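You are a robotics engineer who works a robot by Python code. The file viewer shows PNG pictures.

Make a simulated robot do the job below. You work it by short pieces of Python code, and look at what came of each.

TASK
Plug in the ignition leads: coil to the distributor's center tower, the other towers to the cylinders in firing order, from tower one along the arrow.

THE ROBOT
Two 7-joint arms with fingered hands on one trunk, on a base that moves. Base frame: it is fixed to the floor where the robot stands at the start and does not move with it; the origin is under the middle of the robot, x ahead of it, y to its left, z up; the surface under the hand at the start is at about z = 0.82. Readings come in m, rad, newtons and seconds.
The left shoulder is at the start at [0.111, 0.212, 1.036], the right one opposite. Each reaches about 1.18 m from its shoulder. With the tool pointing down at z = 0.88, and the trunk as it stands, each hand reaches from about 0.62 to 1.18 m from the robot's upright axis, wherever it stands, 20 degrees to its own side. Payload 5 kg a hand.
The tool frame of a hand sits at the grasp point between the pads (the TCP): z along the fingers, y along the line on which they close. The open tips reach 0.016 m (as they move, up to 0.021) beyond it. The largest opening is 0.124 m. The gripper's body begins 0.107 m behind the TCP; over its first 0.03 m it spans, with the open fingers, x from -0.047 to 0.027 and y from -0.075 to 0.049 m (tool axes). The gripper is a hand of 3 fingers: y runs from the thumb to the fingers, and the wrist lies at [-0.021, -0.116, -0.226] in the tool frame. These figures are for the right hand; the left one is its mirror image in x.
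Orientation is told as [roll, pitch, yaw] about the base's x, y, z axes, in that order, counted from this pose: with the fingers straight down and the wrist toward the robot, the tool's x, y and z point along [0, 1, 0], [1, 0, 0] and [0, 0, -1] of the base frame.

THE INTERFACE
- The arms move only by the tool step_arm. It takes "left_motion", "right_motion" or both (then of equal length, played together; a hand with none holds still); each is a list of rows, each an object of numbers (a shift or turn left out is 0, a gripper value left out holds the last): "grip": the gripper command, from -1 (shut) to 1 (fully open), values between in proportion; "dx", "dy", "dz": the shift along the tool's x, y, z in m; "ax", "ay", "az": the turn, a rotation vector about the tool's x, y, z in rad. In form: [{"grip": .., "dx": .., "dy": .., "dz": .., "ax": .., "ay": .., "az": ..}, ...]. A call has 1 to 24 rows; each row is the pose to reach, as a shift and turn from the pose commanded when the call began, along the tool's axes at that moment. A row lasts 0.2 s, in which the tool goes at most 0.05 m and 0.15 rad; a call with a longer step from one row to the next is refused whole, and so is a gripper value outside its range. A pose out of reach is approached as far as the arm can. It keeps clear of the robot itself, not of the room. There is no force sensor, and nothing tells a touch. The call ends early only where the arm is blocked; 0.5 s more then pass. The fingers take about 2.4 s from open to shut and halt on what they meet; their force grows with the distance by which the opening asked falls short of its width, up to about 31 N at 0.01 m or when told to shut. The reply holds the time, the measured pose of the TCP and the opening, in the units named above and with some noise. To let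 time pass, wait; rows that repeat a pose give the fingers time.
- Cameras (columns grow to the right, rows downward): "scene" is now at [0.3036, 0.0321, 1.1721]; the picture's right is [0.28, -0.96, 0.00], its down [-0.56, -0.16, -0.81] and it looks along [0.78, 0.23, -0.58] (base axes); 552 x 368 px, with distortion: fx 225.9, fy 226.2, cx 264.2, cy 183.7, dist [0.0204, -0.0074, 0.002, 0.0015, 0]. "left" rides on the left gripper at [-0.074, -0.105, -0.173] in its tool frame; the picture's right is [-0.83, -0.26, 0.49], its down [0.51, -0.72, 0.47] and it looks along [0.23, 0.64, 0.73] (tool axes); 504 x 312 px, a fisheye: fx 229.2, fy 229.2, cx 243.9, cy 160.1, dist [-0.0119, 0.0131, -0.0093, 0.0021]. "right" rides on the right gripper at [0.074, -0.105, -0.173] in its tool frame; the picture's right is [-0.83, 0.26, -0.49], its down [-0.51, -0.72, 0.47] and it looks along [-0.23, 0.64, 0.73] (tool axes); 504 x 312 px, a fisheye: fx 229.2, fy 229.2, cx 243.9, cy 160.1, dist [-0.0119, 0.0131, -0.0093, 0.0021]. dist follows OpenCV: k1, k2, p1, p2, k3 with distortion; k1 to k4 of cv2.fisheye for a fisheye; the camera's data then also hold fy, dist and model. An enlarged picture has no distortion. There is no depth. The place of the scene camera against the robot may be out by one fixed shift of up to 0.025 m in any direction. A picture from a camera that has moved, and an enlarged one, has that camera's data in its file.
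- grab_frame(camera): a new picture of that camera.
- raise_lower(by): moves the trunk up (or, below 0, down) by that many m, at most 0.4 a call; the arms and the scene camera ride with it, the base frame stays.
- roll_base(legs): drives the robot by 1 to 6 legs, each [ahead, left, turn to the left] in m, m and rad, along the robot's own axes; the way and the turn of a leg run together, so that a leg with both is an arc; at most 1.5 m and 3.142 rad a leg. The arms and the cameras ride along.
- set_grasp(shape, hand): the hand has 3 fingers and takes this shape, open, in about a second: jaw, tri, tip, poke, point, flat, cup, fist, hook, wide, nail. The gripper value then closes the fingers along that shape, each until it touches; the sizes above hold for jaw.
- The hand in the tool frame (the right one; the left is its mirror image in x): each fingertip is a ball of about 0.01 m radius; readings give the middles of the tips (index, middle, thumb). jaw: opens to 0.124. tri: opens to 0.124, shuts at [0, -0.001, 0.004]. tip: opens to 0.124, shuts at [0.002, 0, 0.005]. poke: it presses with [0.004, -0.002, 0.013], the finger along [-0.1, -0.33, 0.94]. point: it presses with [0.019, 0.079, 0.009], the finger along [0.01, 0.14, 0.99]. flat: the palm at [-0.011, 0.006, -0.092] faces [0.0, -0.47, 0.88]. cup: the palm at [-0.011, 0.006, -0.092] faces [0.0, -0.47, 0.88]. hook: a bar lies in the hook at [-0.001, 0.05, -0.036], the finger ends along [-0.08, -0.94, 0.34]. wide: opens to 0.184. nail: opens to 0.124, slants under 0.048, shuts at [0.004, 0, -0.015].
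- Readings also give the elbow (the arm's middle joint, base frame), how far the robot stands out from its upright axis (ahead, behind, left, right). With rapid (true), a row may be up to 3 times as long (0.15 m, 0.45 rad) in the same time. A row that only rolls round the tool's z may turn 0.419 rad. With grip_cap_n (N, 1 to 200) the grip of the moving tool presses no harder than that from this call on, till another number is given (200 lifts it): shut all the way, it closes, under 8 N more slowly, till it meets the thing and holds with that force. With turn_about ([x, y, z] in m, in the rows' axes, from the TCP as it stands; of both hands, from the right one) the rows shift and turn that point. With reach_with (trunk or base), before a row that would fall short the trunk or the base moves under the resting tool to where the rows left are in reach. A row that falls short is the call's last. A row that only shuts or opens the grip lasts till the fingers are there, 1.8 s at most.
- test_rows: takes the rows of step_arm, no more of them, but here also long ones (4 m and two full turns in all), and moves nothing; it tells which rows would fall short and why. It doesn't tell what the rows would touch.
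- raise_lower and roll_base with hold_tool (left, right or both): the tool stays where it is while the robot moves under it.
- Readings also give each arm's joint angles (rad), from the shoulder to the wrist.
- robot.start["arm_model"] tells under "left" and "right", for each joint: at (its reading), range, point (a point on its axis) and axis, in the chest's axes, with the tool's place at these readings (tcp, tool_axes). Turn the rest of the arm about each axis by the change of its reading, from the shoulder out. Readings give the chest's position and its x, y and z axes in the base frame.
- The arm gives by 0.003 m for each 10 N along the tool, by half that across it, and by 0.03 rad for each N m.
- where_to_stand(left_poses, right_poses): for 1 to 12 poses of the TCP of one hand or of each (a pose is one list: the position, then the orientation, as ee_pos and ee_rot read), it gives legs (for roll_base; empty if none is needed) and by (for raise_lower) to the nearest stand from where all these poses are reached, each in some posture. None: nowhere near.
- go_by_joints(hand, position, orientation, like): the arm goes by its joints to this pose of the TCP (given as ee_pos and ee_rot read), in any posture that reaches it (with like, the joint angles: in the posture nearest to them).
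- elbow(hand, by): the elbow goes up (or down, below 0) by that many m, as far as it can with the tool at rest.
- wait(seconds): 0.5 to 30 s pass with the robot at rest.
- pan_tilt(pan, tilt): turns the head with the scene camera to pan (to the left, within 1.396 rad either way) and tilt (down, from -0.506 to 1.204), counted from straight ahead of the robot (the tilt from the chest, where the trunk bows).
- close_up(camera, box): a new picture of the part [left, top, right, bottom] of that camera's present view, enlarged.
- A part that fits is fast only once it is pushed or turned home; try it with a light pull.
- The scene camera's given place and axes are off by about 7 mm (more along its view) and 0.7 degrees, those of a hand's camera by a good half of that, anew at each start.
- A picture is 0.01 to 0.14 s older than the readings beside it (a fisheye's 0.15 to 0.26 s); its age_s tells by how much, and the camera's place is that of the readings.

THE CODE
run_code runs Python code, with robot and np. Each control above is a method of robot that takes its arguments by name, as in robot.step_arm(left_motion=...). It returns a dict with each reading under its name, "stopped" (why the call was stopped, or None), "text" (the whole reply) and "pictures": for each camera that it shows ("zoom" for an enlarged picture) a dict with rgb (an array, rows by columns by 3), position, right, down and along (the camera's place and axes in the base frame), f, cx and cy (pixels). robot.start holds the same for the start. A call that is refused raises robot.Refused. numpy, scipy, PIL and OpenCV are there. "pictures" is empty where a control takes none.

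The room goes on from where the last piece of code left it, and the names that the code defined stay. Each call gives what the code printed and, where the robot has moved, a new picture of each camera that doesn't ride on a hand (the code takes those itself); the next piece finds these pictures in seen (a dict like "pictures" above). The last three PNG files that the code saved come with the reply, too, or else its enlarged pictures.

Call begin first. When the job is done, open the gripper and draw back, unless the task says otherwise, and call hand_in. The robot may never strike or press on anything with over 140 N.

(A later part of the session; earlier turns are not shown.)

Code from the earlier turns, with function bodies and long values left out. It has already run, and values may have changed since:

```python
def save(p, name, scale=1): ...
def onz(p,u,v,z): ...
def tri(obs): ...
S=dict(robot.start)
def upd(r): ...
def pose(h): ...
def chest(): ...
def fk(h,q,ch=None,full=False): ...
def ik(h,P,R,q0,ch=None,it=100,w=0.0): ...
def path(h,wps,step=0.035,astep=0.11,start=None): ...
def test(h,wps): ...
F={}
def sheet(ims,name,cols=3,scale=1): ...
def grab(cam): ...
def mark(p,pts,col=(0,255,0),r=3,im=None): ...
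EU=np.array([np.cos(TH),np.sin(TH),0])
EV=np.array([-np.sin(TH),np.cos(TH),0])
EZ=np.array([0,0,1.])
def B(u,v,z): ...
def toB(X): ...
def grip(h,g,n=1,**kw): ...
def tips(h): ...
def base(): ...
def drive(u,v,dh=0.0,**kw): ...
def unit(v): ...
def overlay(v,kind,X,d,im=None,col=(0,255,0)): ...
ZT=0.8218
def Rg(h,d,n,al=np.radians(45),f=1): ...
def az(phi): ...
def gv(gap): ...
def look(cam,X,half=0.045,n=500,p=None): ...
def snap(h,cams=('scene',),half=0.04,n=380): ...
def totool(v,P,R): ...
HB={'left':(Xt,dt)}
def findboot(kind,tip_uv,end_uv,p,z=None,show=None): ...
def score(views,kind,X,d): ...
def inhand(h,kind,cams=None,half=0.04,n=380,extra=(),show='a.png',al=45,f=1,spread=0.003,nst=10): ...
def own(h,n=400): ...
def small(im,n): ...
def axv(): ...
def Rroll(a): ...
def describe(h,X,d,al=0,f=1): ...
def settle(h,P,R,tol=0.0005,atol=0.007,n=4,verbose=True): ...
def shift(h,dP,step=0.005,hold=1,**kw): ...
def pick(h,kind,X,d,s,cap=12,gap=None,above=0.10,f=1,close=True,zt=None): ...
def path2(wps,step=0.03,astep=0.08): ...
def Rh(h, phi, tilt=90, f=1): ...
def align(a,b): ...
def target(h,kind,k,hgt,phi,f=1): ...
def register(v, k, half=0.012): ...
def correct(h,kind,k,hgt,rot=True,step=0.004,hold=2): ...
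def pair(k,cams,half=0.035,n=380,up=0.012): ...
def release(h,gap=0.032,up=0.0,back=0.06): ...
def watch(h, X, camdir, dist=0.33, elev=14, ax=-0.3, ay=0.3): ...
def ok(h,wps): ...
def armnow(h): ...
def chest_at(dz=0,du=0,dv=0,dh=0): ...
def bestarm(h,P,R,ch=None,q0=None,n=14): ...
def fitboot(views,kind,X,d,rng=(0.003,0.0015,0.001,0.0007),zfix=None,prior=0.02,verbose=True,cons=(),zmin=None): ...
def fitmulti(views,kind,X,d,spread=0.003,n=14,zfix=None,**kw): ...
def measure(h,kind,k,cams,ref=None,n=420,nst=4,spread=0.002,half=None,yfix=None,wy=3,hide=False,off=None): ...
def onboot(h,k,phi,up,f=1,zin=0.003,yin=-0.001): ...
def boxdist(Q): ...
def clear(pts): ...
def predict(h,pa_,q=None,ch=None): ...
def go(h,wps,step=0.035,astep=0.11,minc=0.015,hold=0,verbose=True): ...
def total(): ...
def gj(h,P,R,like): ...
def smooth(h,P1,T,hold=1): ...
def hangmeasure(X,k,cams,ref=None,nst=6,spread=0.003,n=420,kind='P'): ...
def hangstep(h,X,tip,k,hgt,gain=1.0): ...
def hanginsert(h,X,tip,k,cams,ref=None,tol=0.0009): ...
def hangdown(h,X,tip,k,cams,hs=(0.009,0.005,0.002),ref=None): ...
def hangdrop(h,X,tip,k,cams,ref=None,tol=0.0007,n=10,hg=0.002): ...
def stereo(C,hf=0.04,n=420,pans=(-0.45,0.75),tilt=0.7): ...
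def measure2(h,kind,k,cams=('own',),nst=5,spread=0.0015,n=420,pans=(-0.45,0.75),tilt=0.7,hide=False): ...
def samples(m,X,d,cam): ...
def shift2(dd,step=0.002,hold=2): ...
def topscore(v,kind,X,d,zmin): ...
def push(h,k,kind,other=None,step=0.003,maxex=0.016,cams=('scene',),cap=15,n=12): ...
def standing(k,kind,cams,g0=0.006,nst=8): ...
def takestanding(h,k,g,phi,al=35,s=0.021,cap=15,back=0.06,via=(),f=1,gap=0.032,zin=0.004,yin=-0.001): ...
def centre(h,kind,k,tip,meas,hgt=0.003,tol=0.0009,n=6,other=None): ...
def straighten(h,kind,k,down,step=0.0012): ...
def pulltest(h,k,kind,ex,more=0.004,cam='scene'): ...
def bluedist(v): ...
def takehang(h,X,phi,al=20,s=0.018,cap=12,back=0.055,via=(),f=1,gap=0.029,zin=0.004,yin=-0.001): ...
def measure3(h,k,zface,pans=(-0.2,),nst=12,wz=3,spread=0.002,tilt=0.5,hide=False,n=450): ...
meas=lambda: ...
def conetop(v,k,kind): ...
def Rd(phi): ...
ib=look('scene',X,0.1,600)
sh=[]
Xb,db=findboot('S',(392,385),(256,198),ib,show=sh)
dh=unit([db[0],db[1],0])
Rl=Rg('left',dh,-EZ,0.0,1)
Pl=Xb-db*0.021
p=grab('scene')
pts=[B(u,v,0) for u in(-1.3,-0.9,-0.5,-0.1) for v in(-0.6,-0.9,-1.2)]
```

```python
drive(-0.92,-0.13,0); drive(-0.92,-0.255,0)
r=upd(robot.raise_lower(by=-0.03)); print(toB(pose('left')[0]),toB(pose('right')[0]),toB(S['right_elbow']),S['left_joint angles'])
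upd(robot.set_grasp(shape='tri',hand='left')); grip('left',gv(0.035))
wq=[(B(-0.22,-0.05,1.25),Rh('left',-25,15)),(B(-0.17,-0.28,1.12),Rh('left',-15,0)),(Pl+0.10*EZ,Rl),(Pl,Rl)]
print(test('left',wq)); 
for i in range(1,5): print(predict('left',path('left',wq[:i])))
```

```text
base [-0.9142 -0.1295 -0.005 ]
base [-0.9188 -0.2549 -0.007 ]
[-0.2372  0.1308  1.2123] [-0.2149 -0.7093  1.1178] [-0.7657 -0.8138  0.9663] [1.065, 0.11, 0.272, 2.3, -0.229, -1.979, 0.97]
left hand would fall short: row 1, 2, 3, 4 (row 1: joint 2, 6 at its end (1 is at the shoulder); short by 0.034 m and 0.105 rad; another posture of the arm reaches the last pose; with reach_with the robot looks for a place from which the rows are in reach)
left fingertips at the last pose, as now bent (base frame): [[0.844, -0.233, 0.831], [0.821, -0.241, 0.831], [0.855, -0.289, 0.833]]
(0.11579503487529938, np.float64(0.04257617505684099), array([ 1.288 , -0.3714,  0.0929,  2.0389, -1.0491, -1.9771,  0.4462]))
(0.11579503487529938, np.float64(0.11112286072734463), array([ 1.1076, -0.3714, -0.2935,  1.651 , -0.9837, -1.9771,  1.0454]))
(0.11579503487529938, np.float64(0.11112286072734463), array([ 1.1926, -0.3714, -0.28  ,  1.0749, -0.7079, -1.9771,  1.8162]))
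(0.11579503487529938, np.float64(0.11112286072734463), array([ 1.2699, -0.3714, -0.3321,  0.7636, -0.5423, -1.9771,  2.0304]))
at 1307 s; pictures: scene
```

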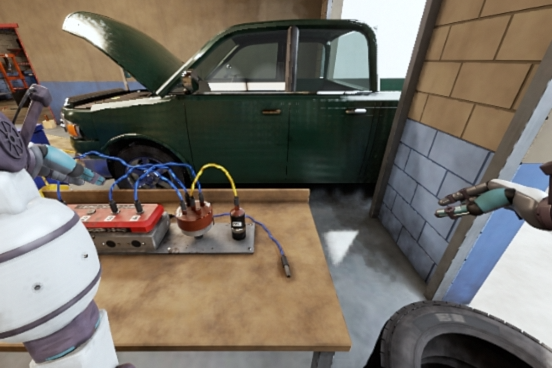

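```python
r=upd(robot.elbow(hand='left',by=0.35)); print(r['text'][:200]); print(S['left_joint angles'],toB(S['left_elbow']))
wq=[(B(-0.20,0.05,1.22),Rh('left',-35,25)),(B(-0.16,-0.15,1.22),Rh('left',-35,10)),(B(-0.14,-0.30,1.08),Rh('left',-15,0)),(Pl+0.10*EZ,Rl),(Pl,Rl)]
print(test('left',wq)); 
for i in range(1,6): print(predict('left',path('left',wq[:i])))
```

```text
time: 1308.8
left_ee_pos: [0.6165, 0.158, 1.2127]
left_ee_rot: [-0.78, -0.007, 1.486]
left_finger_gap: 0.0348
left_shape: tri
left_fingertips: [[-0.0119, 0.0274, 0.005], [0.012, 0.0274, 0.0054], [-0.0
[1.309, -0.393, 0.621, 2.3, -0.613, -1.731, 0.401] [-0.4863 -0.2099  1.026 ]
left hand would fall short: row 2, 3, 4, 5 (row 2: joint 2, 6 at its end (1 is at the shoulder); short by 0.062 m and 0.087 rad; another posture of the arm reaches the last pose; with reach_with the robot looks for a place from which the rows are in reach)
left fingertips at the last pose, as now bent (base frame): [[0.847, -0.232, 0.832], [0.824, -0.24, 0.832], [0.858, -0.288, 0.833]]
(0.16075836082679099, np.float64(0.00015838599461337718), array([ 1.3618, -0.3572,  0.4216,  2.1039, -0.7695, -1.9344,  0.2359]))
(0.16075836082679099, np.float64(0.042119029246549936), array([ 1.2788, -0.3714, -0.0349,  1.8401, -0.9017, -1.9771,  0.5591]))
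(0.14689454303830032, np.float64(0.09303896258124209), array([ 1.154 , -0.3714, -0.2902,  1.4973, -0.8986, -1.9771,  1.1674]))
(0.12721732523867346, np.float64(0.0987787738745865), array([ 1.1961, -0.3714, -0.2792,  1.0755, -0.709 , -1.9771,  1.8135]))
(0.1261344565055656, np.float64(0.0987787738745865), array([ 1.2796, -0.3714, -0.3338,  0.7532, -0.5361, -1.9771,  2.0329]))
at 1309 s; pictures: scene
```

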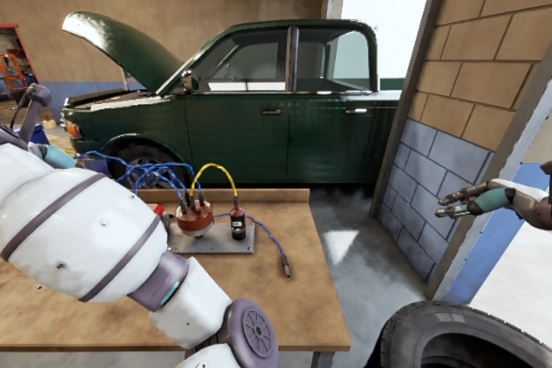

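```python
Pt,Rt=B(-0.25,0.05,1.30),Rh('left',-40,15)
q1,e=ik('left',Pt,Rt,[1.9,0.8,-1.5,2.0,1.0,-1.7,1.9]); print(q1,e)
qa=np.array(S['left_joint angles'])
for s in np.linspace(0,1,9):
    p_,T_,pts,_=fk('left',qa+(q1-qa)*s,full=True); print('%.2f'%s,toB(p_).round(2),'elbow',toB(pts[3]).round(2),'wrist',toB(pts[5]).round(2),'clear %.3f'%clear(pts))
```

```text
[ 2.1964  1.0728 -1.2885  2.0778  1.1807 -1.8797  1.8011] 0.00010784432738644203
0.00 [-0.24  0.13  1.21] elbow [-0.49 -0.21  1.03] wrist [-0.44  0.08  1.36] clear 0.161
0.12 [-0.21  0.09  1.4 ] elbow [-0.44 -0.13  1.06] wrist [-0.45  0.05  1.46] clear 0.179
0.25 [-0.22  0.01  1.53] elbow [-0.41 -0.05  1.11] wrist [-0.48  0.01  1.54] clear 0.221
0.38 [-0.24 -0.08  1.59] elbow [-0.4   0.03  1.16] wrist [-0.49 -0.05  1.59] clear 0.273
0.50 [-0.25 -0.15  1.58] elbow [-0.41  0.1   1.21] wrist [-0.5  -0.09  1.6 ] clear 0.327
0.62 [-0.24 -0.16  1.53] elbow [-0.43  0.18  1.26] wrist [-0.48 -0.11  1.6 ] clear 0.379
0.75 [-0.22 -0.13  1.46] elbow [-0.48  0.25  1.31] wrist [-0.45 -0.1   1.58] clear 0.426
0.88 [-0.22 -0.05  1.38] elbow [-0.53  0.31  1.33] wrist [-0.41 -0.06  1.55] clear 0.467
1.00 [-0.25  0.05  1.3 ] elbow [-0.61  0.36  1.35] wrist [-0.39  0.01  1.51] clear 0.503
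at 1309 s; pictures: none, as the robot has not moved
```

```python
try:
    gj('left',Pt,Rt,[2.0,0.9,-1.4,2.0,1.1,-1.8,1.85])
except robot.Refused as e: print('refused',e)
wq=[(B(-0.18,-0.15,1.22),Rh('left',-35,10)),(B(-0.14,-0.30,1.08),Rh('left',-15,0)),(Pl+0.10*EZ,Rl),(Pl,Rl)]
print(test('left',wq)); 
for i in range(1,5): print(predict('left',path('left',wq[:i])))
```

```text
left at [-0.2502  0.05    1.2982] [ 2.11  1.06 -1.19  2.08  1.15 -1.92  1.79] clear 0.483
every row is in reach
left fingertips at the last pose, as now bent (base frame): [[0.842, -0.231, 0.832], [0.82, -0.239, 0.832], [0.853, -0.287, 0.832]]
(0.40163322421483605, np.float64(4.5992874148346084e-05), array([ 2.1556,  0.6056, -1.4542,  1.8628,  1.1277, -1.9769,  2.1177]))
(0.2967540301371724, np.float64(7.767349278354365e-05), array([ 2.1273,  0.15  , -1.7373,  1.3629,  1.348 , -1.9771,  2.4445]))
(0.22107243564152262, np.float64(7.767349278354365e-05), array([ 1.9241, -0.0214, -1.7791,  1.0168,  1.386 , -1.9646,  2.7279]))
(0.15078483901822942, np.float64(7.976838279951195e-05), array([ 1.8089, -0.0667, -1.8368,  0.9062,  1.327 , -1.8575,  2.7098]))
at 1314 s; pictures: scene
```

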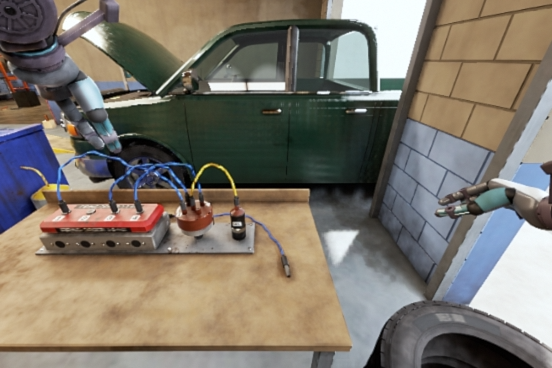

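```python
v=look('scene',Xb-db*0.012,0.065); X2,d2=fitboot([v],'S',Xb,db,zfix=ZT+0.0105,rng=(0.003,0.0015,0.001,0.0007)); print(toB(X2),toB(Xb))
Xb,db=X2,d2
go('left',wq[:3],step=0.03)
pick('left','S',Xb,db,s=0.021,cap=12,above=0.08,close=False)
upd(robot.wait(seconds=0.5))
vs=[look('scene',Xb,0.07,500),look('left',Xb-db*0.02,0.06,500)]
sheet([overlay(v,'S',Xb,db) for v in vs],'a.png',2)
```

```text
fit n 62 inl 60 med 0.09 mm
[-0.1489 -0.3335  0.8323] [-0.1486 -0.3331  0.8323]
left at [-0.1308 -0.3308  0.9376] err [-3.  -0.5  1.6] gap 0.0348 clear 0.228 q [ 1.99 -0.04 -1.91  1.02  1.52 -1.9   2.74]
left at [ 0.8442 -0.2603  0.8667] [0.001 0.002 1.974] err [0.2941 0.0139 0.7   ] mm 0.002 gap 0.0348
left settled [np.float64(1.4), np.float64(2.2), np.float64(0.5), np.float64(2.5)] err [-1.  -1.5  0.4] 0.005 gap 0.0348 elbow [-0.39 -0.11  1.19]
down: err [-1.4  1.   0.7]
at 1326 s; pictures: scene, a.png
```

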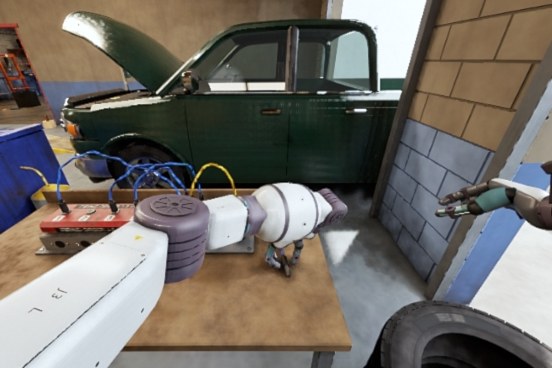

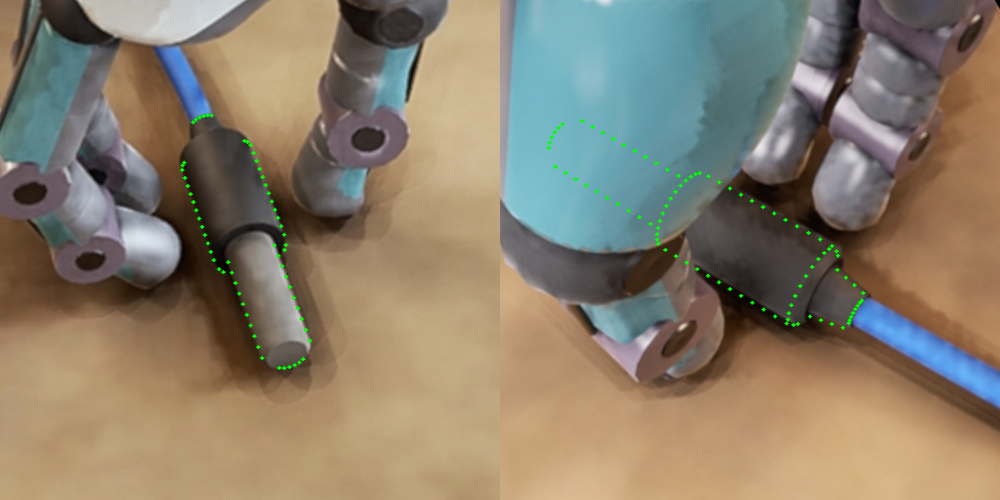

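```python
grip('left',-1,3,grip_cap_n=12); print('gap',S['left_finger_gap'],tips('left').ravel())
Pm,Rm=pose('left'); HB['left']=(Rm.T@(Xb-Pm),Rm.T@db); describe('left',*HB['left'])
shift('left',0.04*EZ+0.01*EU,step=0.008)
upd(robot.wait(seconds=0.5)); print('gap',S['left_finger_gap'])
sheet([own('left')],'a.png',1)
wl=[(B(-0.06,-0.35,1.05),Rh('left',-20,0)),(B(0.02,-0.35,1.22),Rh('left',-70,-15)),(B(0.07,-0.34,1.38),Rh('left',-115,-50)),(B(0.09,-0.33,1.57),Rh('left',-160,-90))]
for du in (0,0.1):
  ch=chest_at(du=du); q=np.array(S['left_joint angles'])
  for i in range(1,5):
    c,em,q=predict('left',path('left',wl[:i]),ch=ch); pts=fk('left',q,ch,True)[2]; print(du,i,round(c,3),round(em,4),q.round(2),'elbow',toB(pts[3]).round(2),'wrist',toB(pts[5]).round(2))
print(test('left',wl))
```

```text
gap 0.0118 [-0.0113  0.0159  0.0059  0.0125  0.0159  0.0055  0.0003 -0.0215  0.0057]
in hand: face x 19.7; axis y,z at index (-0.4,4.9) middle (-0.4,4.9); tilt y -0.1 z -0.1 deg; gap 11.8
gap 0.0149
0 1 0.204 0.0 [ 2.06 -0.03 -1.74  0.99  1.22 -1.87  2.18] elbow [-0.38 -0.1   1.31] wrist [-0.12 -0.45  1.28]
0 2 0.204 0.0002 [ 2.24 -0.1  -1.74  0.73  1.2  -1.58  1.05] elbow [-0.4  -0.13  1.4 ] wrist [-0.08 -0.43  1.44]
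0 3 0.204 0.0002 [ 2.4  -0.13 -1.83  0.69  1.11 -1.3   0.14] elbow [-0.43 -0.14  1.47] wrist [-0.1  -0.44  1.54]
0 4 0.204 0.0002 [ 2.58  0.22 -1.91  1.19  0.71 -0.6  -0.11] elbow [-0.46  0.03  1.54] wrist [-0.16 -0.3   1.59]
0.1 1 0.17 0.0 [ 2.09  0.08 -1.75  1.37  1.32 -1.95  2.45] elbow [-0.28 -0.04  1.33] wrist [-0.12 -0.45  1.28]
0.1 2 0.17 0.0 [ 2.31  0.08 -1.74  1.21  1.25 -1.7   1.33] elbow [-0.3  -0.04  1.43] wrist [-0.08 -0.43  1.44]
0.1 3 0.17 0.0 [ 2.51  0.04 -1.83  1.17  1.12 -1.46  0.39] elbow [-0.34 -0.06  1.52] wrist [-0.1  -0.44  1.54]
0.1 4 0.17 0.0 [ 2.68  0.33 -1.89  1.51  0.65 -0.78  0.01] elbow [-0.4   0.08  1.57] wrist [-0.16 -0.3   1.59]
every row is in reach
left fingertips at the last pose, as now bent (base frame): [[1.068, -0.211, 1.557], [1.067, -0.212, 1.582], [1.046, -0.182, 1.57]]
at 1329 s; pictures: scene, a.png
```

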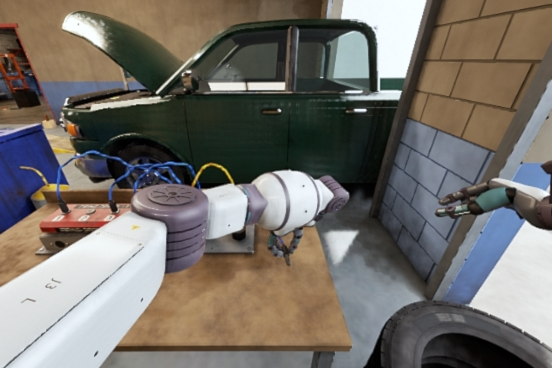

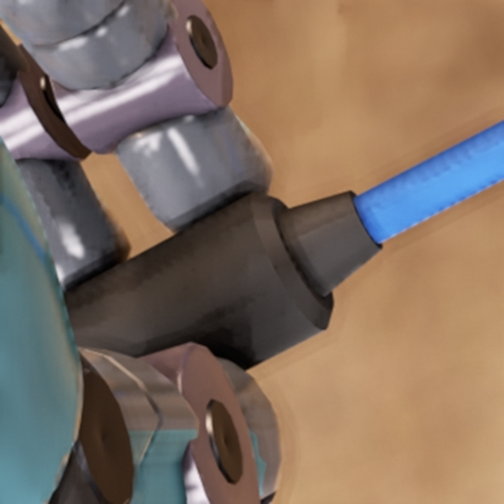

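```python
go('left',wl[:2],step=0.025,astep=0.09)
upd(robot.wait(seconds=0.6))
sheet([look('scene',B(0.05,-0.22,1.0),0.3,700),own('left')],'a.png',2)
```

```text
left at [ 0.0201 -0.3496  1.2201] err [0.1 0.4 0.1] gap 0.0155 clear 0.384 q [ 2.2  -0.09 -1.66  0.73  1.11 -1.61  1.04]
at 1334 s; pictures: scene, a.png
```

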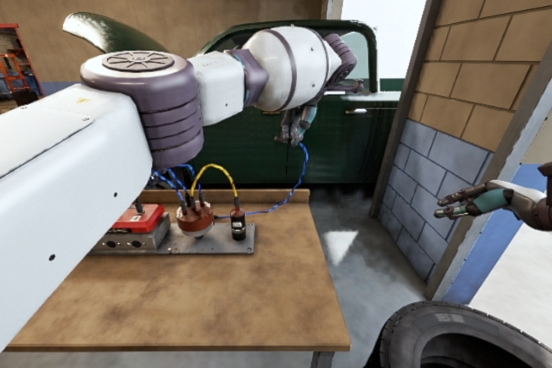

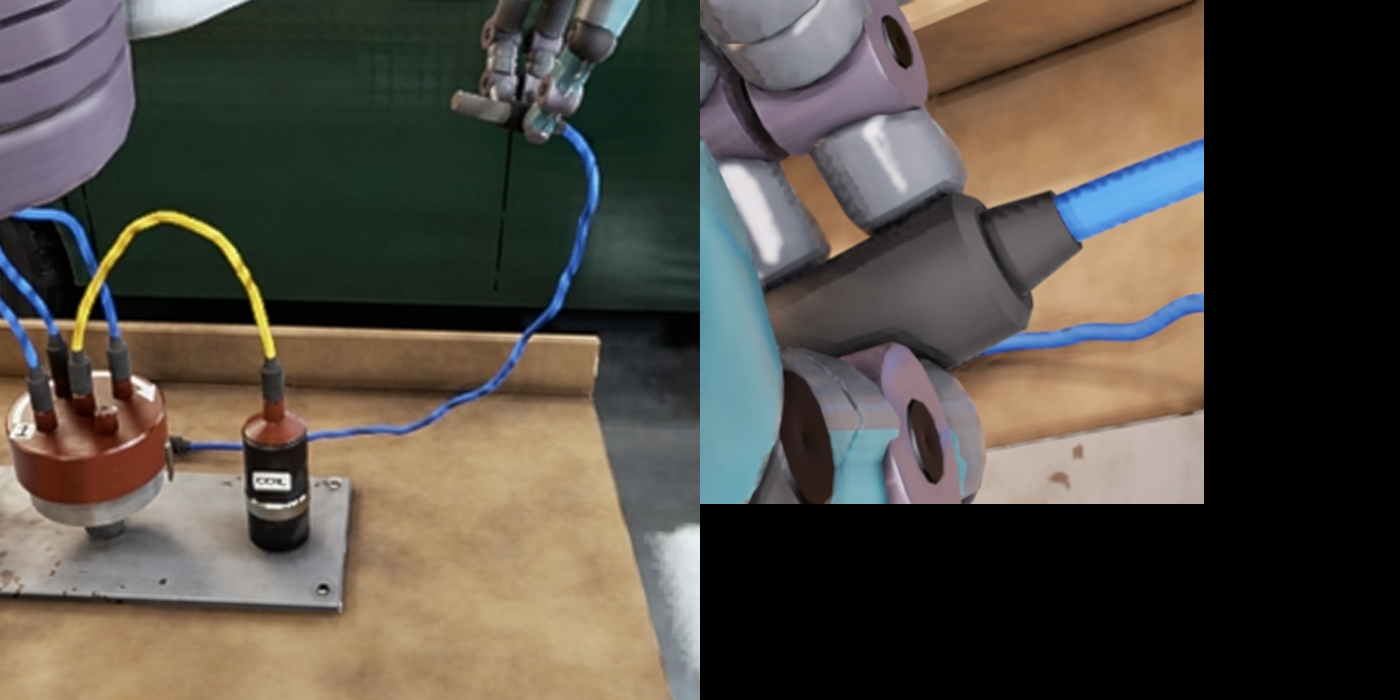

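```python
go('left',[wl[2],(B(0.09,-0.33,1.50),Rh('left',-160,-90))],step=0.02,astep=0.09)
upd(robot.wait(seconds=0.6)); v1=look('scene',B(0.09,-0.3,0.95),0.2,600)
shift('left',0.05*EZ,step=0.004); upd(robot.wait(seconds=1.5))
v2=look('scene',B(0.09,-0.3,0.95),0.2,600)
sheet([v1,v2],'a.png',2)
```

```text
left at [ 0.0925 -0.3283  1.4994] err [ 2.5  1.7 -0.6] gap 0.0156 clear 0.459 q [ 2.4   0.28 -1.71  1.28  0.51 -0.71 -0.15]
at 1346 s; pictures: scene, a.png
```

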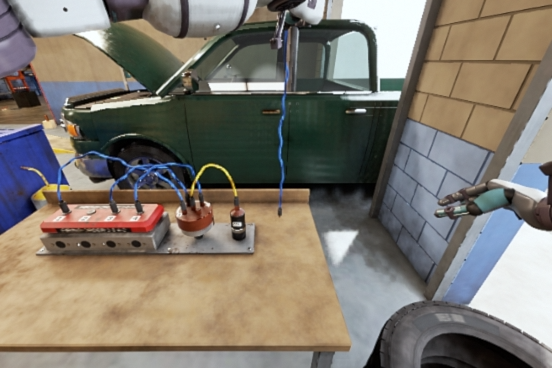

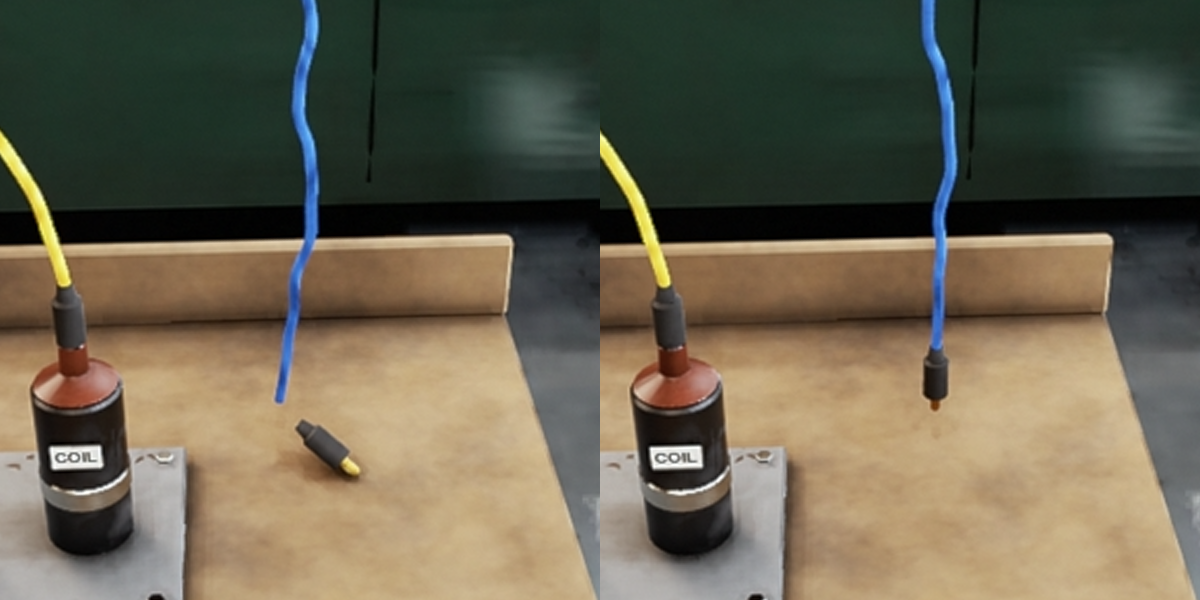

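```python
P,R=pose('left')
print(test('left',[(B(0.07,-0.33,1.66),R),(B(-0.11,-0.30,1.75),R),(B(-0.10,-0.05,1.75),R)]))
smooth('left',B(0.07,-0.33,1.66),1.8); smooth('left',B(-0.11,-0.30,1.75),3.2); smooth('left',B(-0.10,-0.05,1.75),3.4)
print(toB(pose('left')[0]),S['left_joint angles'])
P,R=pose('right'); go('right',[(B(-0.25,-0.60,1.15),R)],step=0.035)
r=drive(-0.87,0.07,0,hold_tool='left'); print(r['stopped'],toB(pose('left')[0]),toB(pose('right')[0]))
r=upd(robot.raise_lower(by=0.04,hold_tool='left')); print(chest()[0],toB(pose('left')[0]),S['left_joint angles'])
upd(robot.wait(seconds=1))
sheet([look('scene',B(-0.05,-0.04,1.05),0.15,600)],'a.png',1)
```

```text
every row is in reach
left fingertips at the last pose, as now bent (base frame): [[0.809, 0.008, 1.74], [0.809, 0.007, 1.765], [0.787, 0.036, 1.752]]
[-0.1019 -0.0504  1.7493] [2.621, 0.771, -1.375, 1.555, 1.124, -0.908, -0.81]
right at [-0.2508 -0.6005  1.1503] err [-0.8 -0.5  0.3] gap 0.0354 clear 0.381 q [ 0.67  0.76  0.18  2.29  0.74 -1.43  1.41]
base [-0.8745  0.0706 -0.006 ]
None [-0.1019 -0.0527  1.7511] [-0.2027 -0.2787  1.1501]
[ 0.045  -0.0634  1.3334] [-0.1001 -0.0521  1.7501] [2.557, 0.293, -1.473, 1.517, 0.824, -1.096, -0.326]
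at 1367 s; pictures: scene, a.png
```

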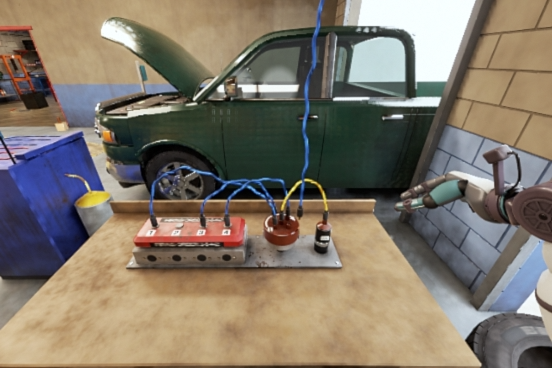

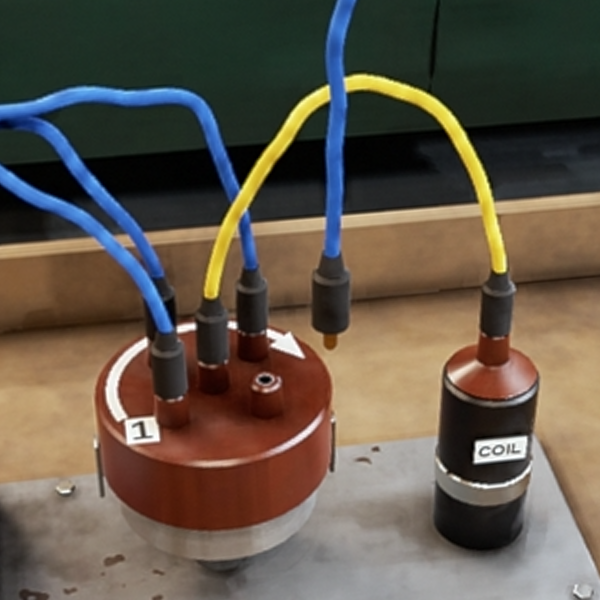

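```python
Pw,Rw=watch('right',F['T2']+0.02*EZ,58,0.38,18); print(toB(Pw))
Rq=Rg('right',-EZ,az(50),np.radians(20)); Pq=F['T2']+EZ*(0.0195+0.018)-Rq@np.array([0,-0.001,0.004])
ww=[(B(-0.17,-0.25,1.08),Rw),(Pw,Rw),(Pq-0.055*az(50),Rq),(Pq,Rq),(Pq-0.022*EZ,Rq)]
print(test('right',ww)); print(predict('right',path('right',ww)))
go('right',ww[:2],step=0.03); upd(robot.wait(seconds=1.0))
Xe=B(-0.10,-0.05,1.05)
ia=[look('scene',Xe,0.06,450),look('right',Xe,0.06,450)]
sheet(ia,'a.png',2)
```

```text
[-0.083  -0.2044  1.0086]
every row is in reach
right fingertips at the last pose, as now bent (base frame): [[0.888, 0.05, 0.998], [0.833, 0.006, 1.006], [0.836, 0.072, 0.998]]
(0.0891710766524121, np.float64(0.00018344240954979137), array([ 0.5873, -0.0316, -0.0218,  1.7833,  0.2302, -0.7926,  1.1196]))
right at [-0.0824 -0.2045  1.0092] err [ 0.7 -0.1  0.6] gap 0.0354 clear 0.096 q [ 0.6   0.38  0.14  1.58  1.39 -0.97  0.53]
at 1372 s; pictures: scene, a.png
```

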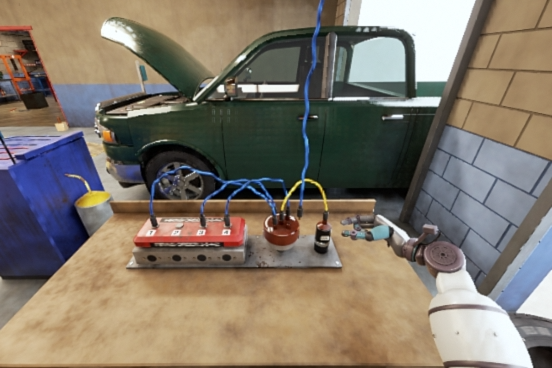

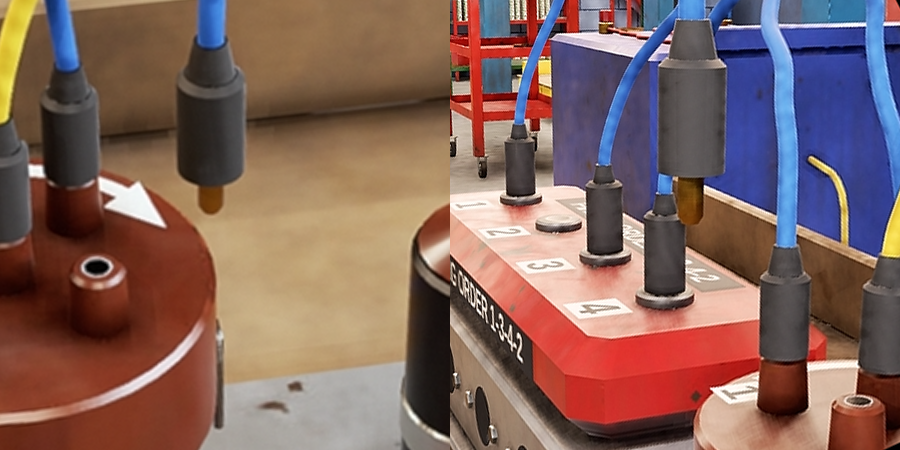

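```python
Tp,e=tri([(ia[0],210,212),(ia[1],240,224)]); print(toB(Tp),e); X=Tp+0.0145*EZ
dP=F['T2']+0.035*EZ-0.012*EU-Tp; P0=pose('left')[0]
smooth('left',P0+dP,3.2); dd=pose('left')[0]-P0; X=X+dd; Tp=Tp+dd
X=hangstep('left',X,Tp,'T2',0.016); upd(robot.wait(seconds=2.0))
X,tip,ims=hangmeasure(X,'T2',('scene','right'),ref=(None,'T2'),nst=10)
sheet(ims,'a.png',2)
```

```text
[-0.094  -0.0472  1.0495] [0.0005156790508465252, 0.0005156790508470141]
[T2 0.64 2.1mm] score 26.2 tip vs socket [ 0.4  0.3 14.7] lean 0.2 0.9
at 1381 s; pictures: scene, a.png
```

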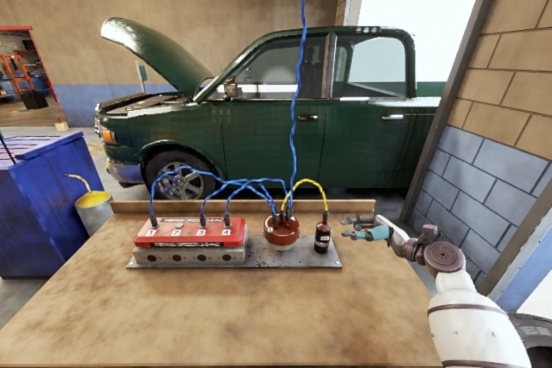

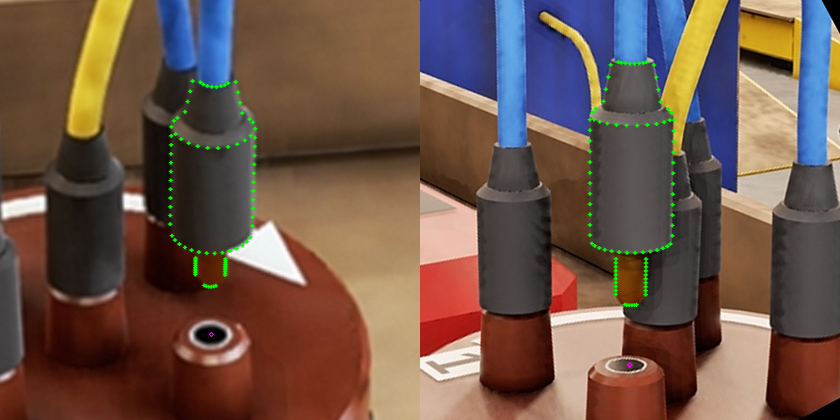

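```python
X,tip,ims=hangmeasure(X,'T2',('scene','right'),ref=(None,None),nst=6,spread=0.002)
X=hangstep('left',X,tip,'T2',0.0052); upd(robot.wait(seconds=2.0))
X,tip,ims=hangmeasure(X,'T2',('scene','right'),ref=(None,None),nst=8,spread=0.002)
sheet(ims,'a.png',2)
```

```text
score 22.2 tip vs socket [ 1.1  0.1 12.6] lean 0.2 1.0
score 23.0 tip vs socket [-0.4  0.3  5.6] lean 0.1 0.9
at 1386 s; pictures: scene, a.png
```

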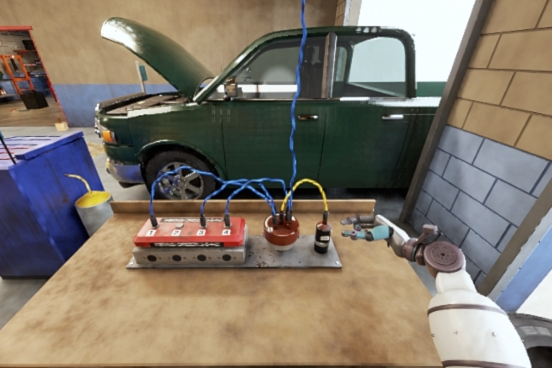

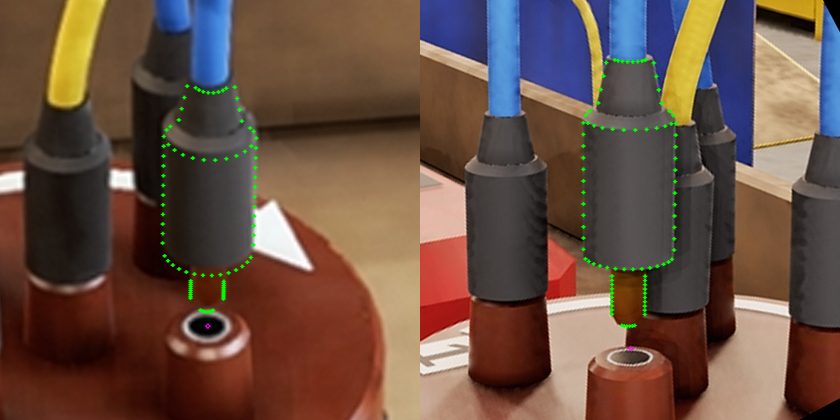

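```python
Xh=X+0.0012*EZ
Pg,Rgp=takehang('right',Xh,50)
upd(robot.wait(seconds=0.6))
ims2=[look('scene',F['T2']+0.03*EZ,0.06,500),look('right',F['T2']+0.03*EZ,0.05,500)]
sheet(ims2,'a.png',2); print(S['right_finger_gap'],tips('right'))
```

```text
right at [-0.063  -0.0707  1.0296] err [-0.2  0.4 -0.8] gap 0.0294 clear 0.115 q [ 0.55  0.14 -0.08  1.91  0.27 -0.84  1.28]
right settled [np.float64(0.9)] err [-0.2  0.4 -0.8] 0.004 gap 0.0294 elbow [-0.68 -0.21  0.88]
right at [-0.0301 -0.0305  1.0219] err [-2.6 -1.5 -0.5] gap 0.0294 clear 0.106 q [ 0.64  0.22 -0.25  1.82  0.16 -0.79  1.51]
right settled [np.float64(3.1), np.float64(1.8)] err [-0.9  0.2  0.3] 0.002 gap 0.0294 elbow [-0.64 -0.24  0.9 ]
0.0294 [[ 0.002   0.0236  0.0051]
 [-0.0135 -0.0051 -0.0568]
 [-0.0005 -0.0255  0.0029]]
at 1393 s; pictures: scene, a.png
```

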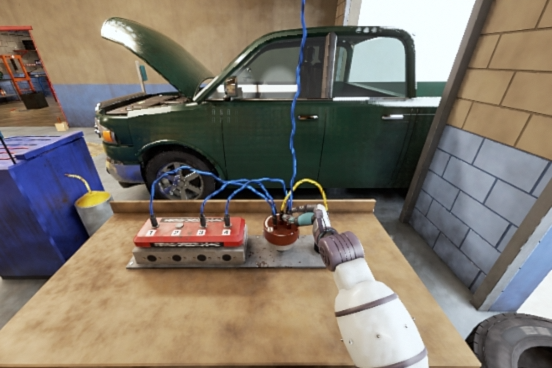

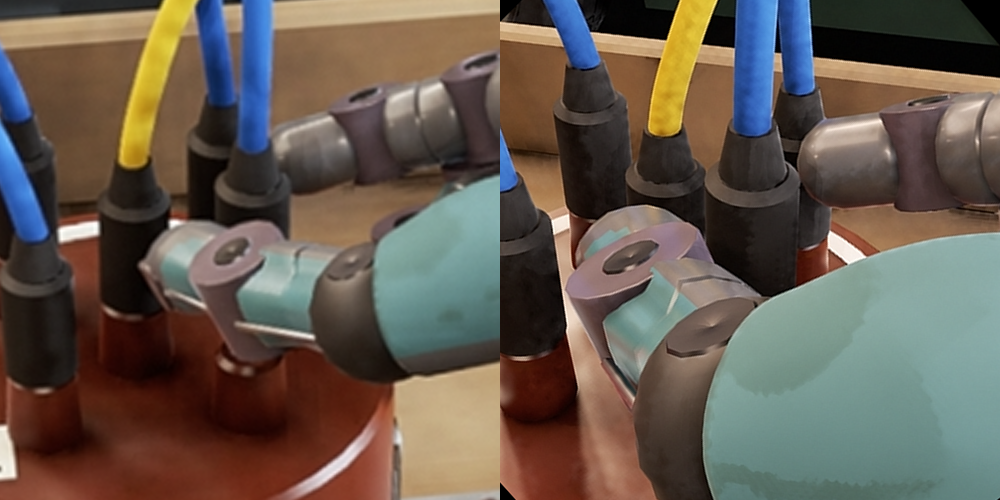

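```python
grip('right',-1,3,grip_cap_n=12); print(S['right_finger_gap'],tips('right').ravel())
Pm,Rm=pose('right'); HB['right']=(Rm.T@(Xh-Pm),Rm.T@-EZ)
upd(robot.wait(seconds=0.6))
tip,d,ims=measure3('right','T2',Xh[2])
sheet(ims+[look('scene',F['T2']+0.008*EZ,0.022,450)],'a.png',3)
```

```text
0.0149 [ 0.0026  0.0157  0.0046 -0.0132 -0.0044 -0.0677 -0.0002 -0.0157  0.0029]
score 14.6 tip vs socket [ 4.5 -0.2  6.8] lean u 5.6 v 1.1 deg in hand [-16.3   2.8  12.3]
at 1396 s; pictures: scene, a.png
```

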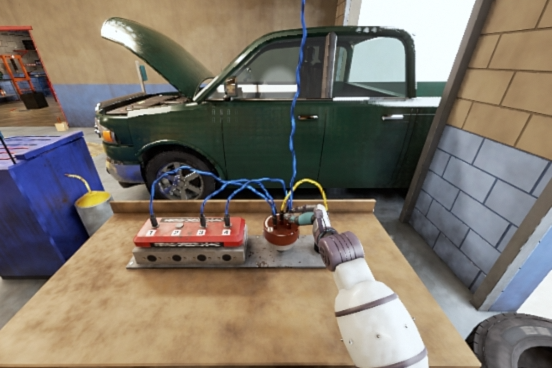

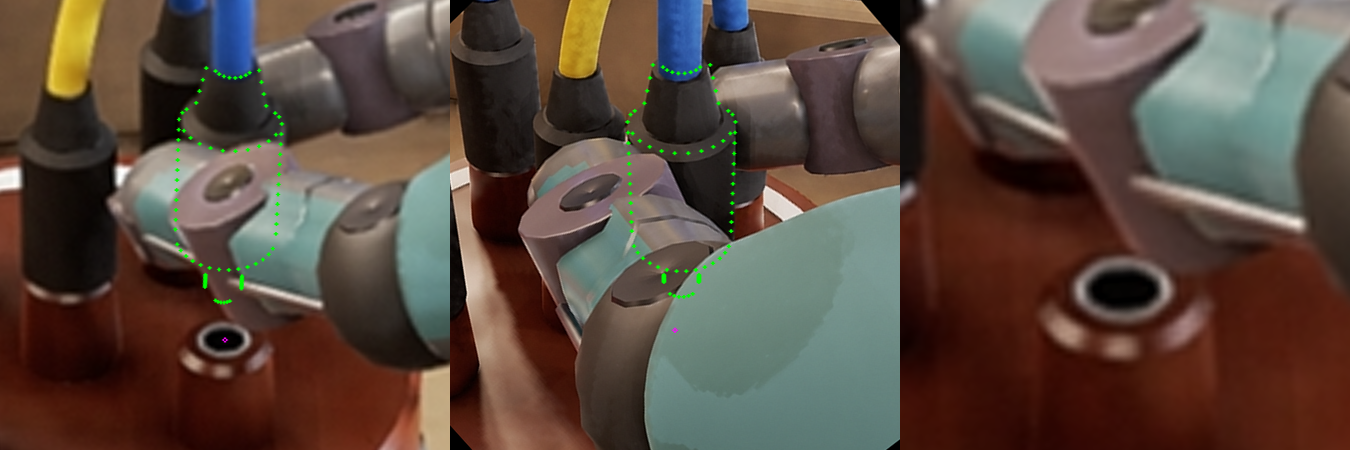

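```python
shift2({'right':0.008*EZ},step=0.002)
print(toB(p['position']) if False else toB(grab('scene')['position']))
ch=chest_at(dz=-0.15); 
for h in('left','right'):
    q,e=ik(h,*pose(h),S[h+'_joint angles'],ch); print(h,e,clear(fk(h,q,ch,True)[2]),q.round(2))
r=upd(robot.raise_lower(by=-0.15,hold_tool='both')); print(r['stopped'],armnow('right'),toB(pose('right')[0]),toB(pose('left')[0]))
upd(robot.pan_tilt(pan=0.25,tilt=0.4)); upd(robot.wait(seconds=0.6))
P,R=pose('right'); HB['right']=(Rm.T@(Xh-Pm),Rm.T@-EZ); zf=(P+R@HB['right'][0])[2]
tip,d,ims=measure3('right','T2',zf)
sheet(ims+[look('scene',F['T2']+0.012*EZ,0.022,450)],'a.png',3)
```

```text
{'right': array([1.2, 0.6, 8.6])}
[-0.6686  0.0614  1.4924]
left 0.00016809082815251328 0.5885771889137725 [ 2.72  0.22 -1.41  1.23  0.95 -1.02 -0.57]
right 5.3527273333313785e-05 0.014154090763544125 [ 0.93  0.22 -0.21  2.02  0.2  -1.15  1.52]
None 0.00650503000717384 [-0.0259 -0.0305  1.0318] [-0.0349 -0.0306  1.6889]
score 14.6 tip vs socket [ 0.5 -1.6 15.1] lean u -0.7 v -0.0 deg in hand [-17.1   0.8  10.2]
at 1402 s; pictures: scene, a.png
```

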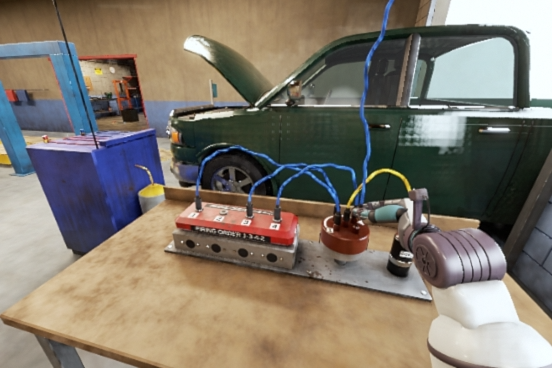

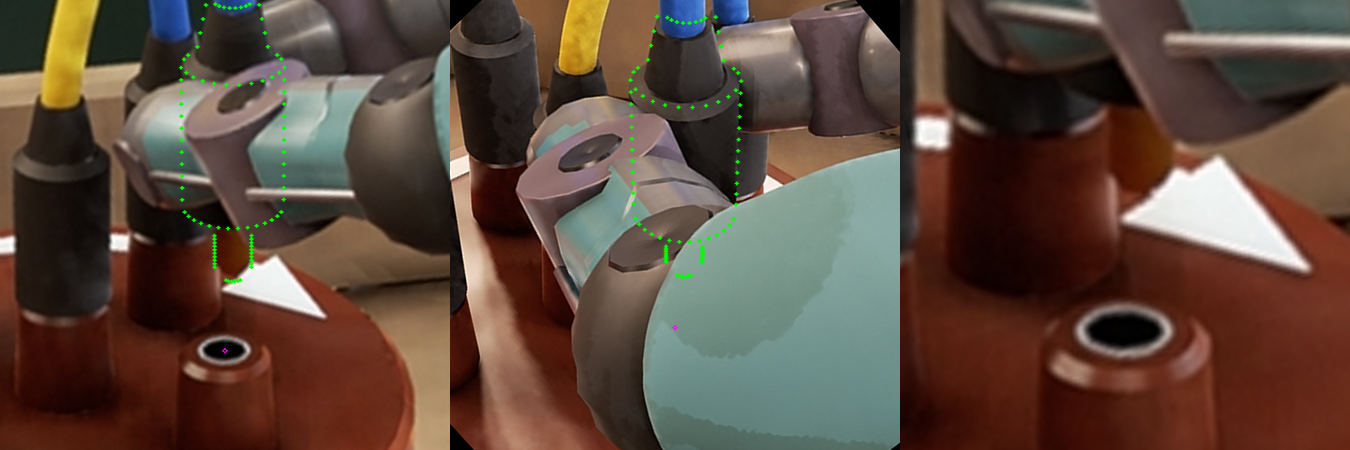

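```python
print(bestarm('right',*pose('right'),n=7)); print(toB(S['right_elbow']))
r=upd(robot.elbow(hand='right',by=0.10)); print(r['stopped'],armnow('right'),toB(S['right_elbow']),toB(pose('right')[0]),S['right_joint angles'])
P,R=pose('right'); print(predict('right',path('right',[(P-0.035*EZ,R)])))
upd(robot.wait(seconds=0.5))
zf=(P+R@HB['right'][0])[2]
tip,d,ims=measure3('right','T2',zf)
sheet(ims+[look('scene',F['T2']+0.012*EZ,0.022,450)],'a.png',3)
```

```text
((0.006130518745900954, array([-0.54, -0.24,  0.77]), array([ 1.04,  0.22, -0.21,  2.05,  0.2 , -1.17,  1.53])), (0.05776482175716262, array([-0.52, -0.42,  0.89]), array([ 1.27,  0.67, -0.66,  2.05,  0.23, -1.06,  2.1 ])))
[-0.5403 -0.2385  0.7684]
None 0.042564118000421716 [-0.5218 -0.3967  0.8639] [-0.0284 -0.0287  1.0314] [1.201, 0.593, -0.555, 2.056, 0.23, -1.082, 1.995]
(0.035013048811751546, np.float64(1.0427802749022422e-05), array([ 1.1478,  0.5885, -0.5639,  2.037 ,  0.1828, -1.0254,  2.0076]))
score 14.4 tip vs socket [ 0.  -0.7 15.6] lean u 1.3 v 0.7 deg in hand [-17.2   0.4  10.1]
at 1404 s; pictures: scene, a.png
```

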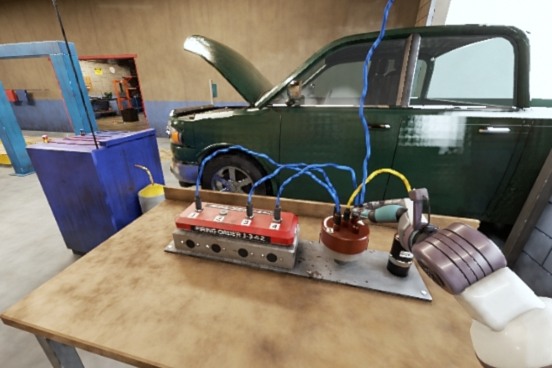

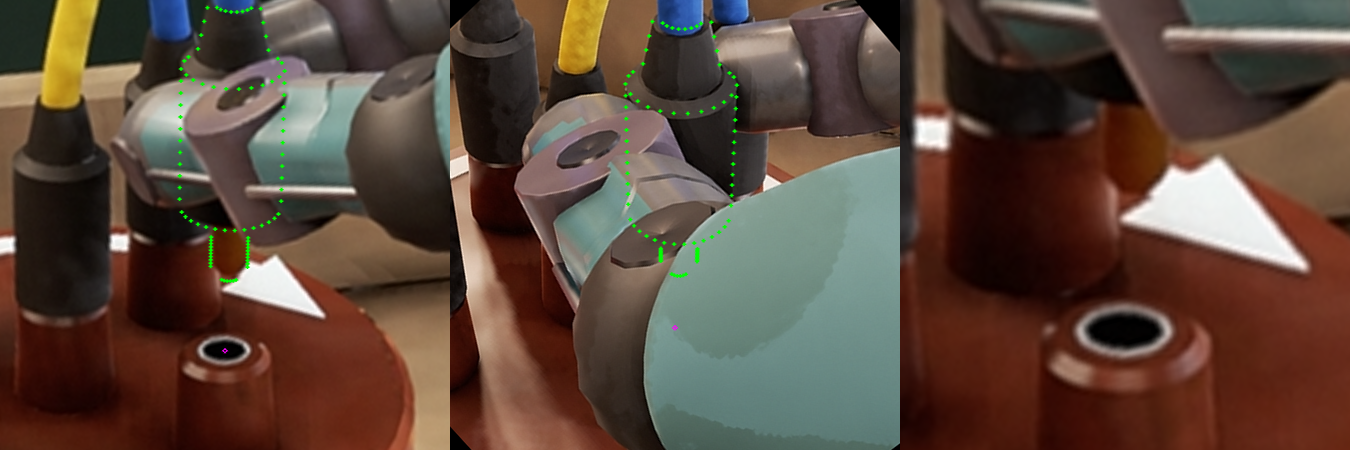

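```python
shift2({'right':-0.0125*EZ+0.0008*EV,'left':-0.012*EZ},step=0.002)
upd(robot.wait(seconds=0.6))
P,R=pose('right'); zf=(P+R@HB['right'][0])[2]
tip,d,ims=measure3('right','T2',zf,spread=0.0015)
sheet(ims+[look('scene',F['T2']+0.006*EZ,0.018,450)],'a.png',3)
```

```text
{'right': array([  0.2,   0.5, -12.9]), 'left': array([ -0.8,   2. , -11.9])}
score 15.4 tip vs socket [ 2.9 -0.2  2.8] lean u 3.2 v 2.1 deg in hand [-16.8   2.2  11.3]
at 1407 s; pictures: scene, a.png
```

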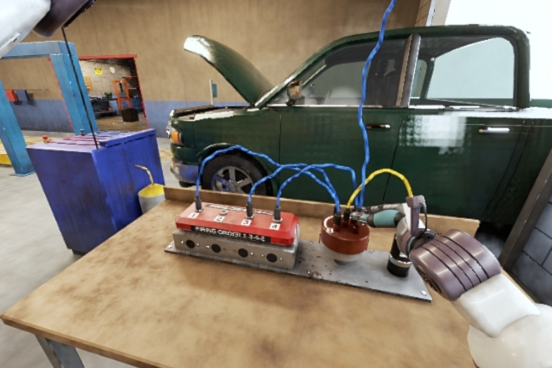

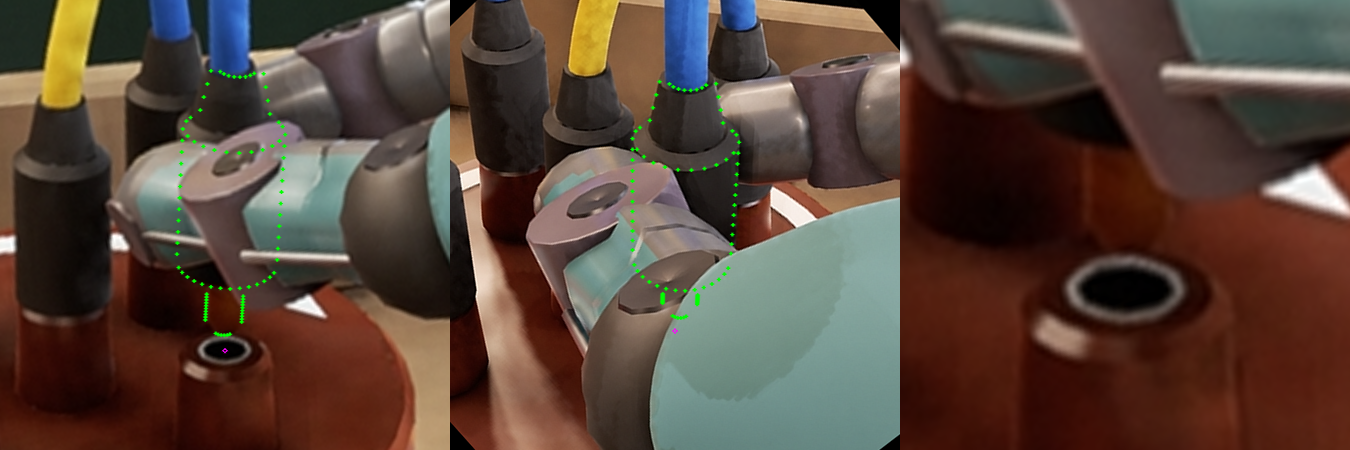

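```python
shift2({'right':-0.0015*EZ-0.0009*EU},step=0.001)
upd(robot.wait(seconds=0.4)); v0=look('scene',F['T2']+0.006*EZ,0.018,450)
shift2({'right':-0.0065*EZ,'left':-0.007*EZ},step=0.0008)
upd(robot.wait(seconds=0.6))
P,R=pose('right'); zf=(P+R@HB['right'][0])[2]
tip,d,ims=measure3('right','T2',zf,spread=0.0015,hide=True)
sheet(ims+[v0,look('scene',F['T2']+0.006*EZ,0.018,450)],'a.png',2)
```

```text
{'right': array([ 0.1,  0.5, -0.6])}
Traceback (most recent call last):
  File "code183", line 3, in <module>
    upd(robot.wait(seconds=0.4)); v0=look('scene',F['T2']+0.006*EZ,0.018,450)
        ~~~~~~~~~~^^^^^^^^^^^^^
Refused: 0.4 is not a number from 0.5 to 30
at 1408 s; pictures: scene
```

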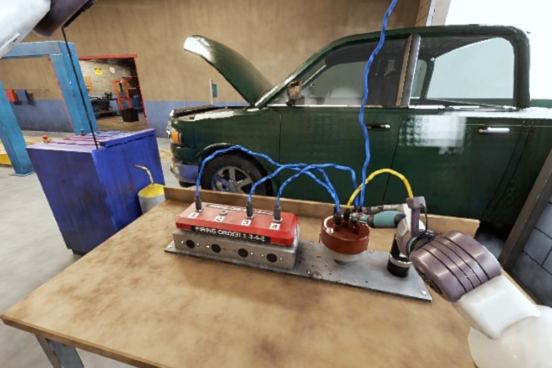

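```python
v0=look('scene',F['T2']+0.006*EZ,0.018,450)
shift2({'right':-0.007*EZ-0.0003*EU,'left':-0.007*EZ},step=0.0008)
upd(robot.wait(seconds=0.6))
P,R=pose('right'); zf=(P+R@HB['right'][0])[2]
tip,d,ims=measure3('right','T2',zf,spread=0.0015,hide=True)
sheet(ims+[v0,look('scene',F['T2']+0.006*EZ,0.018,450)],'a.png',2)
```

```text
{'right': array([-0.8, -0.6, -6.9]), 'left': array([-0.1, -0.2, -6.1])}
score 16.6 tip vs socket [ 6.1  1.3 -4.6] lean u 6.6 v 1.2 deg in hand [-15.7   3.2  14.4]
at 1411 s; pictures: scene, a.png
```

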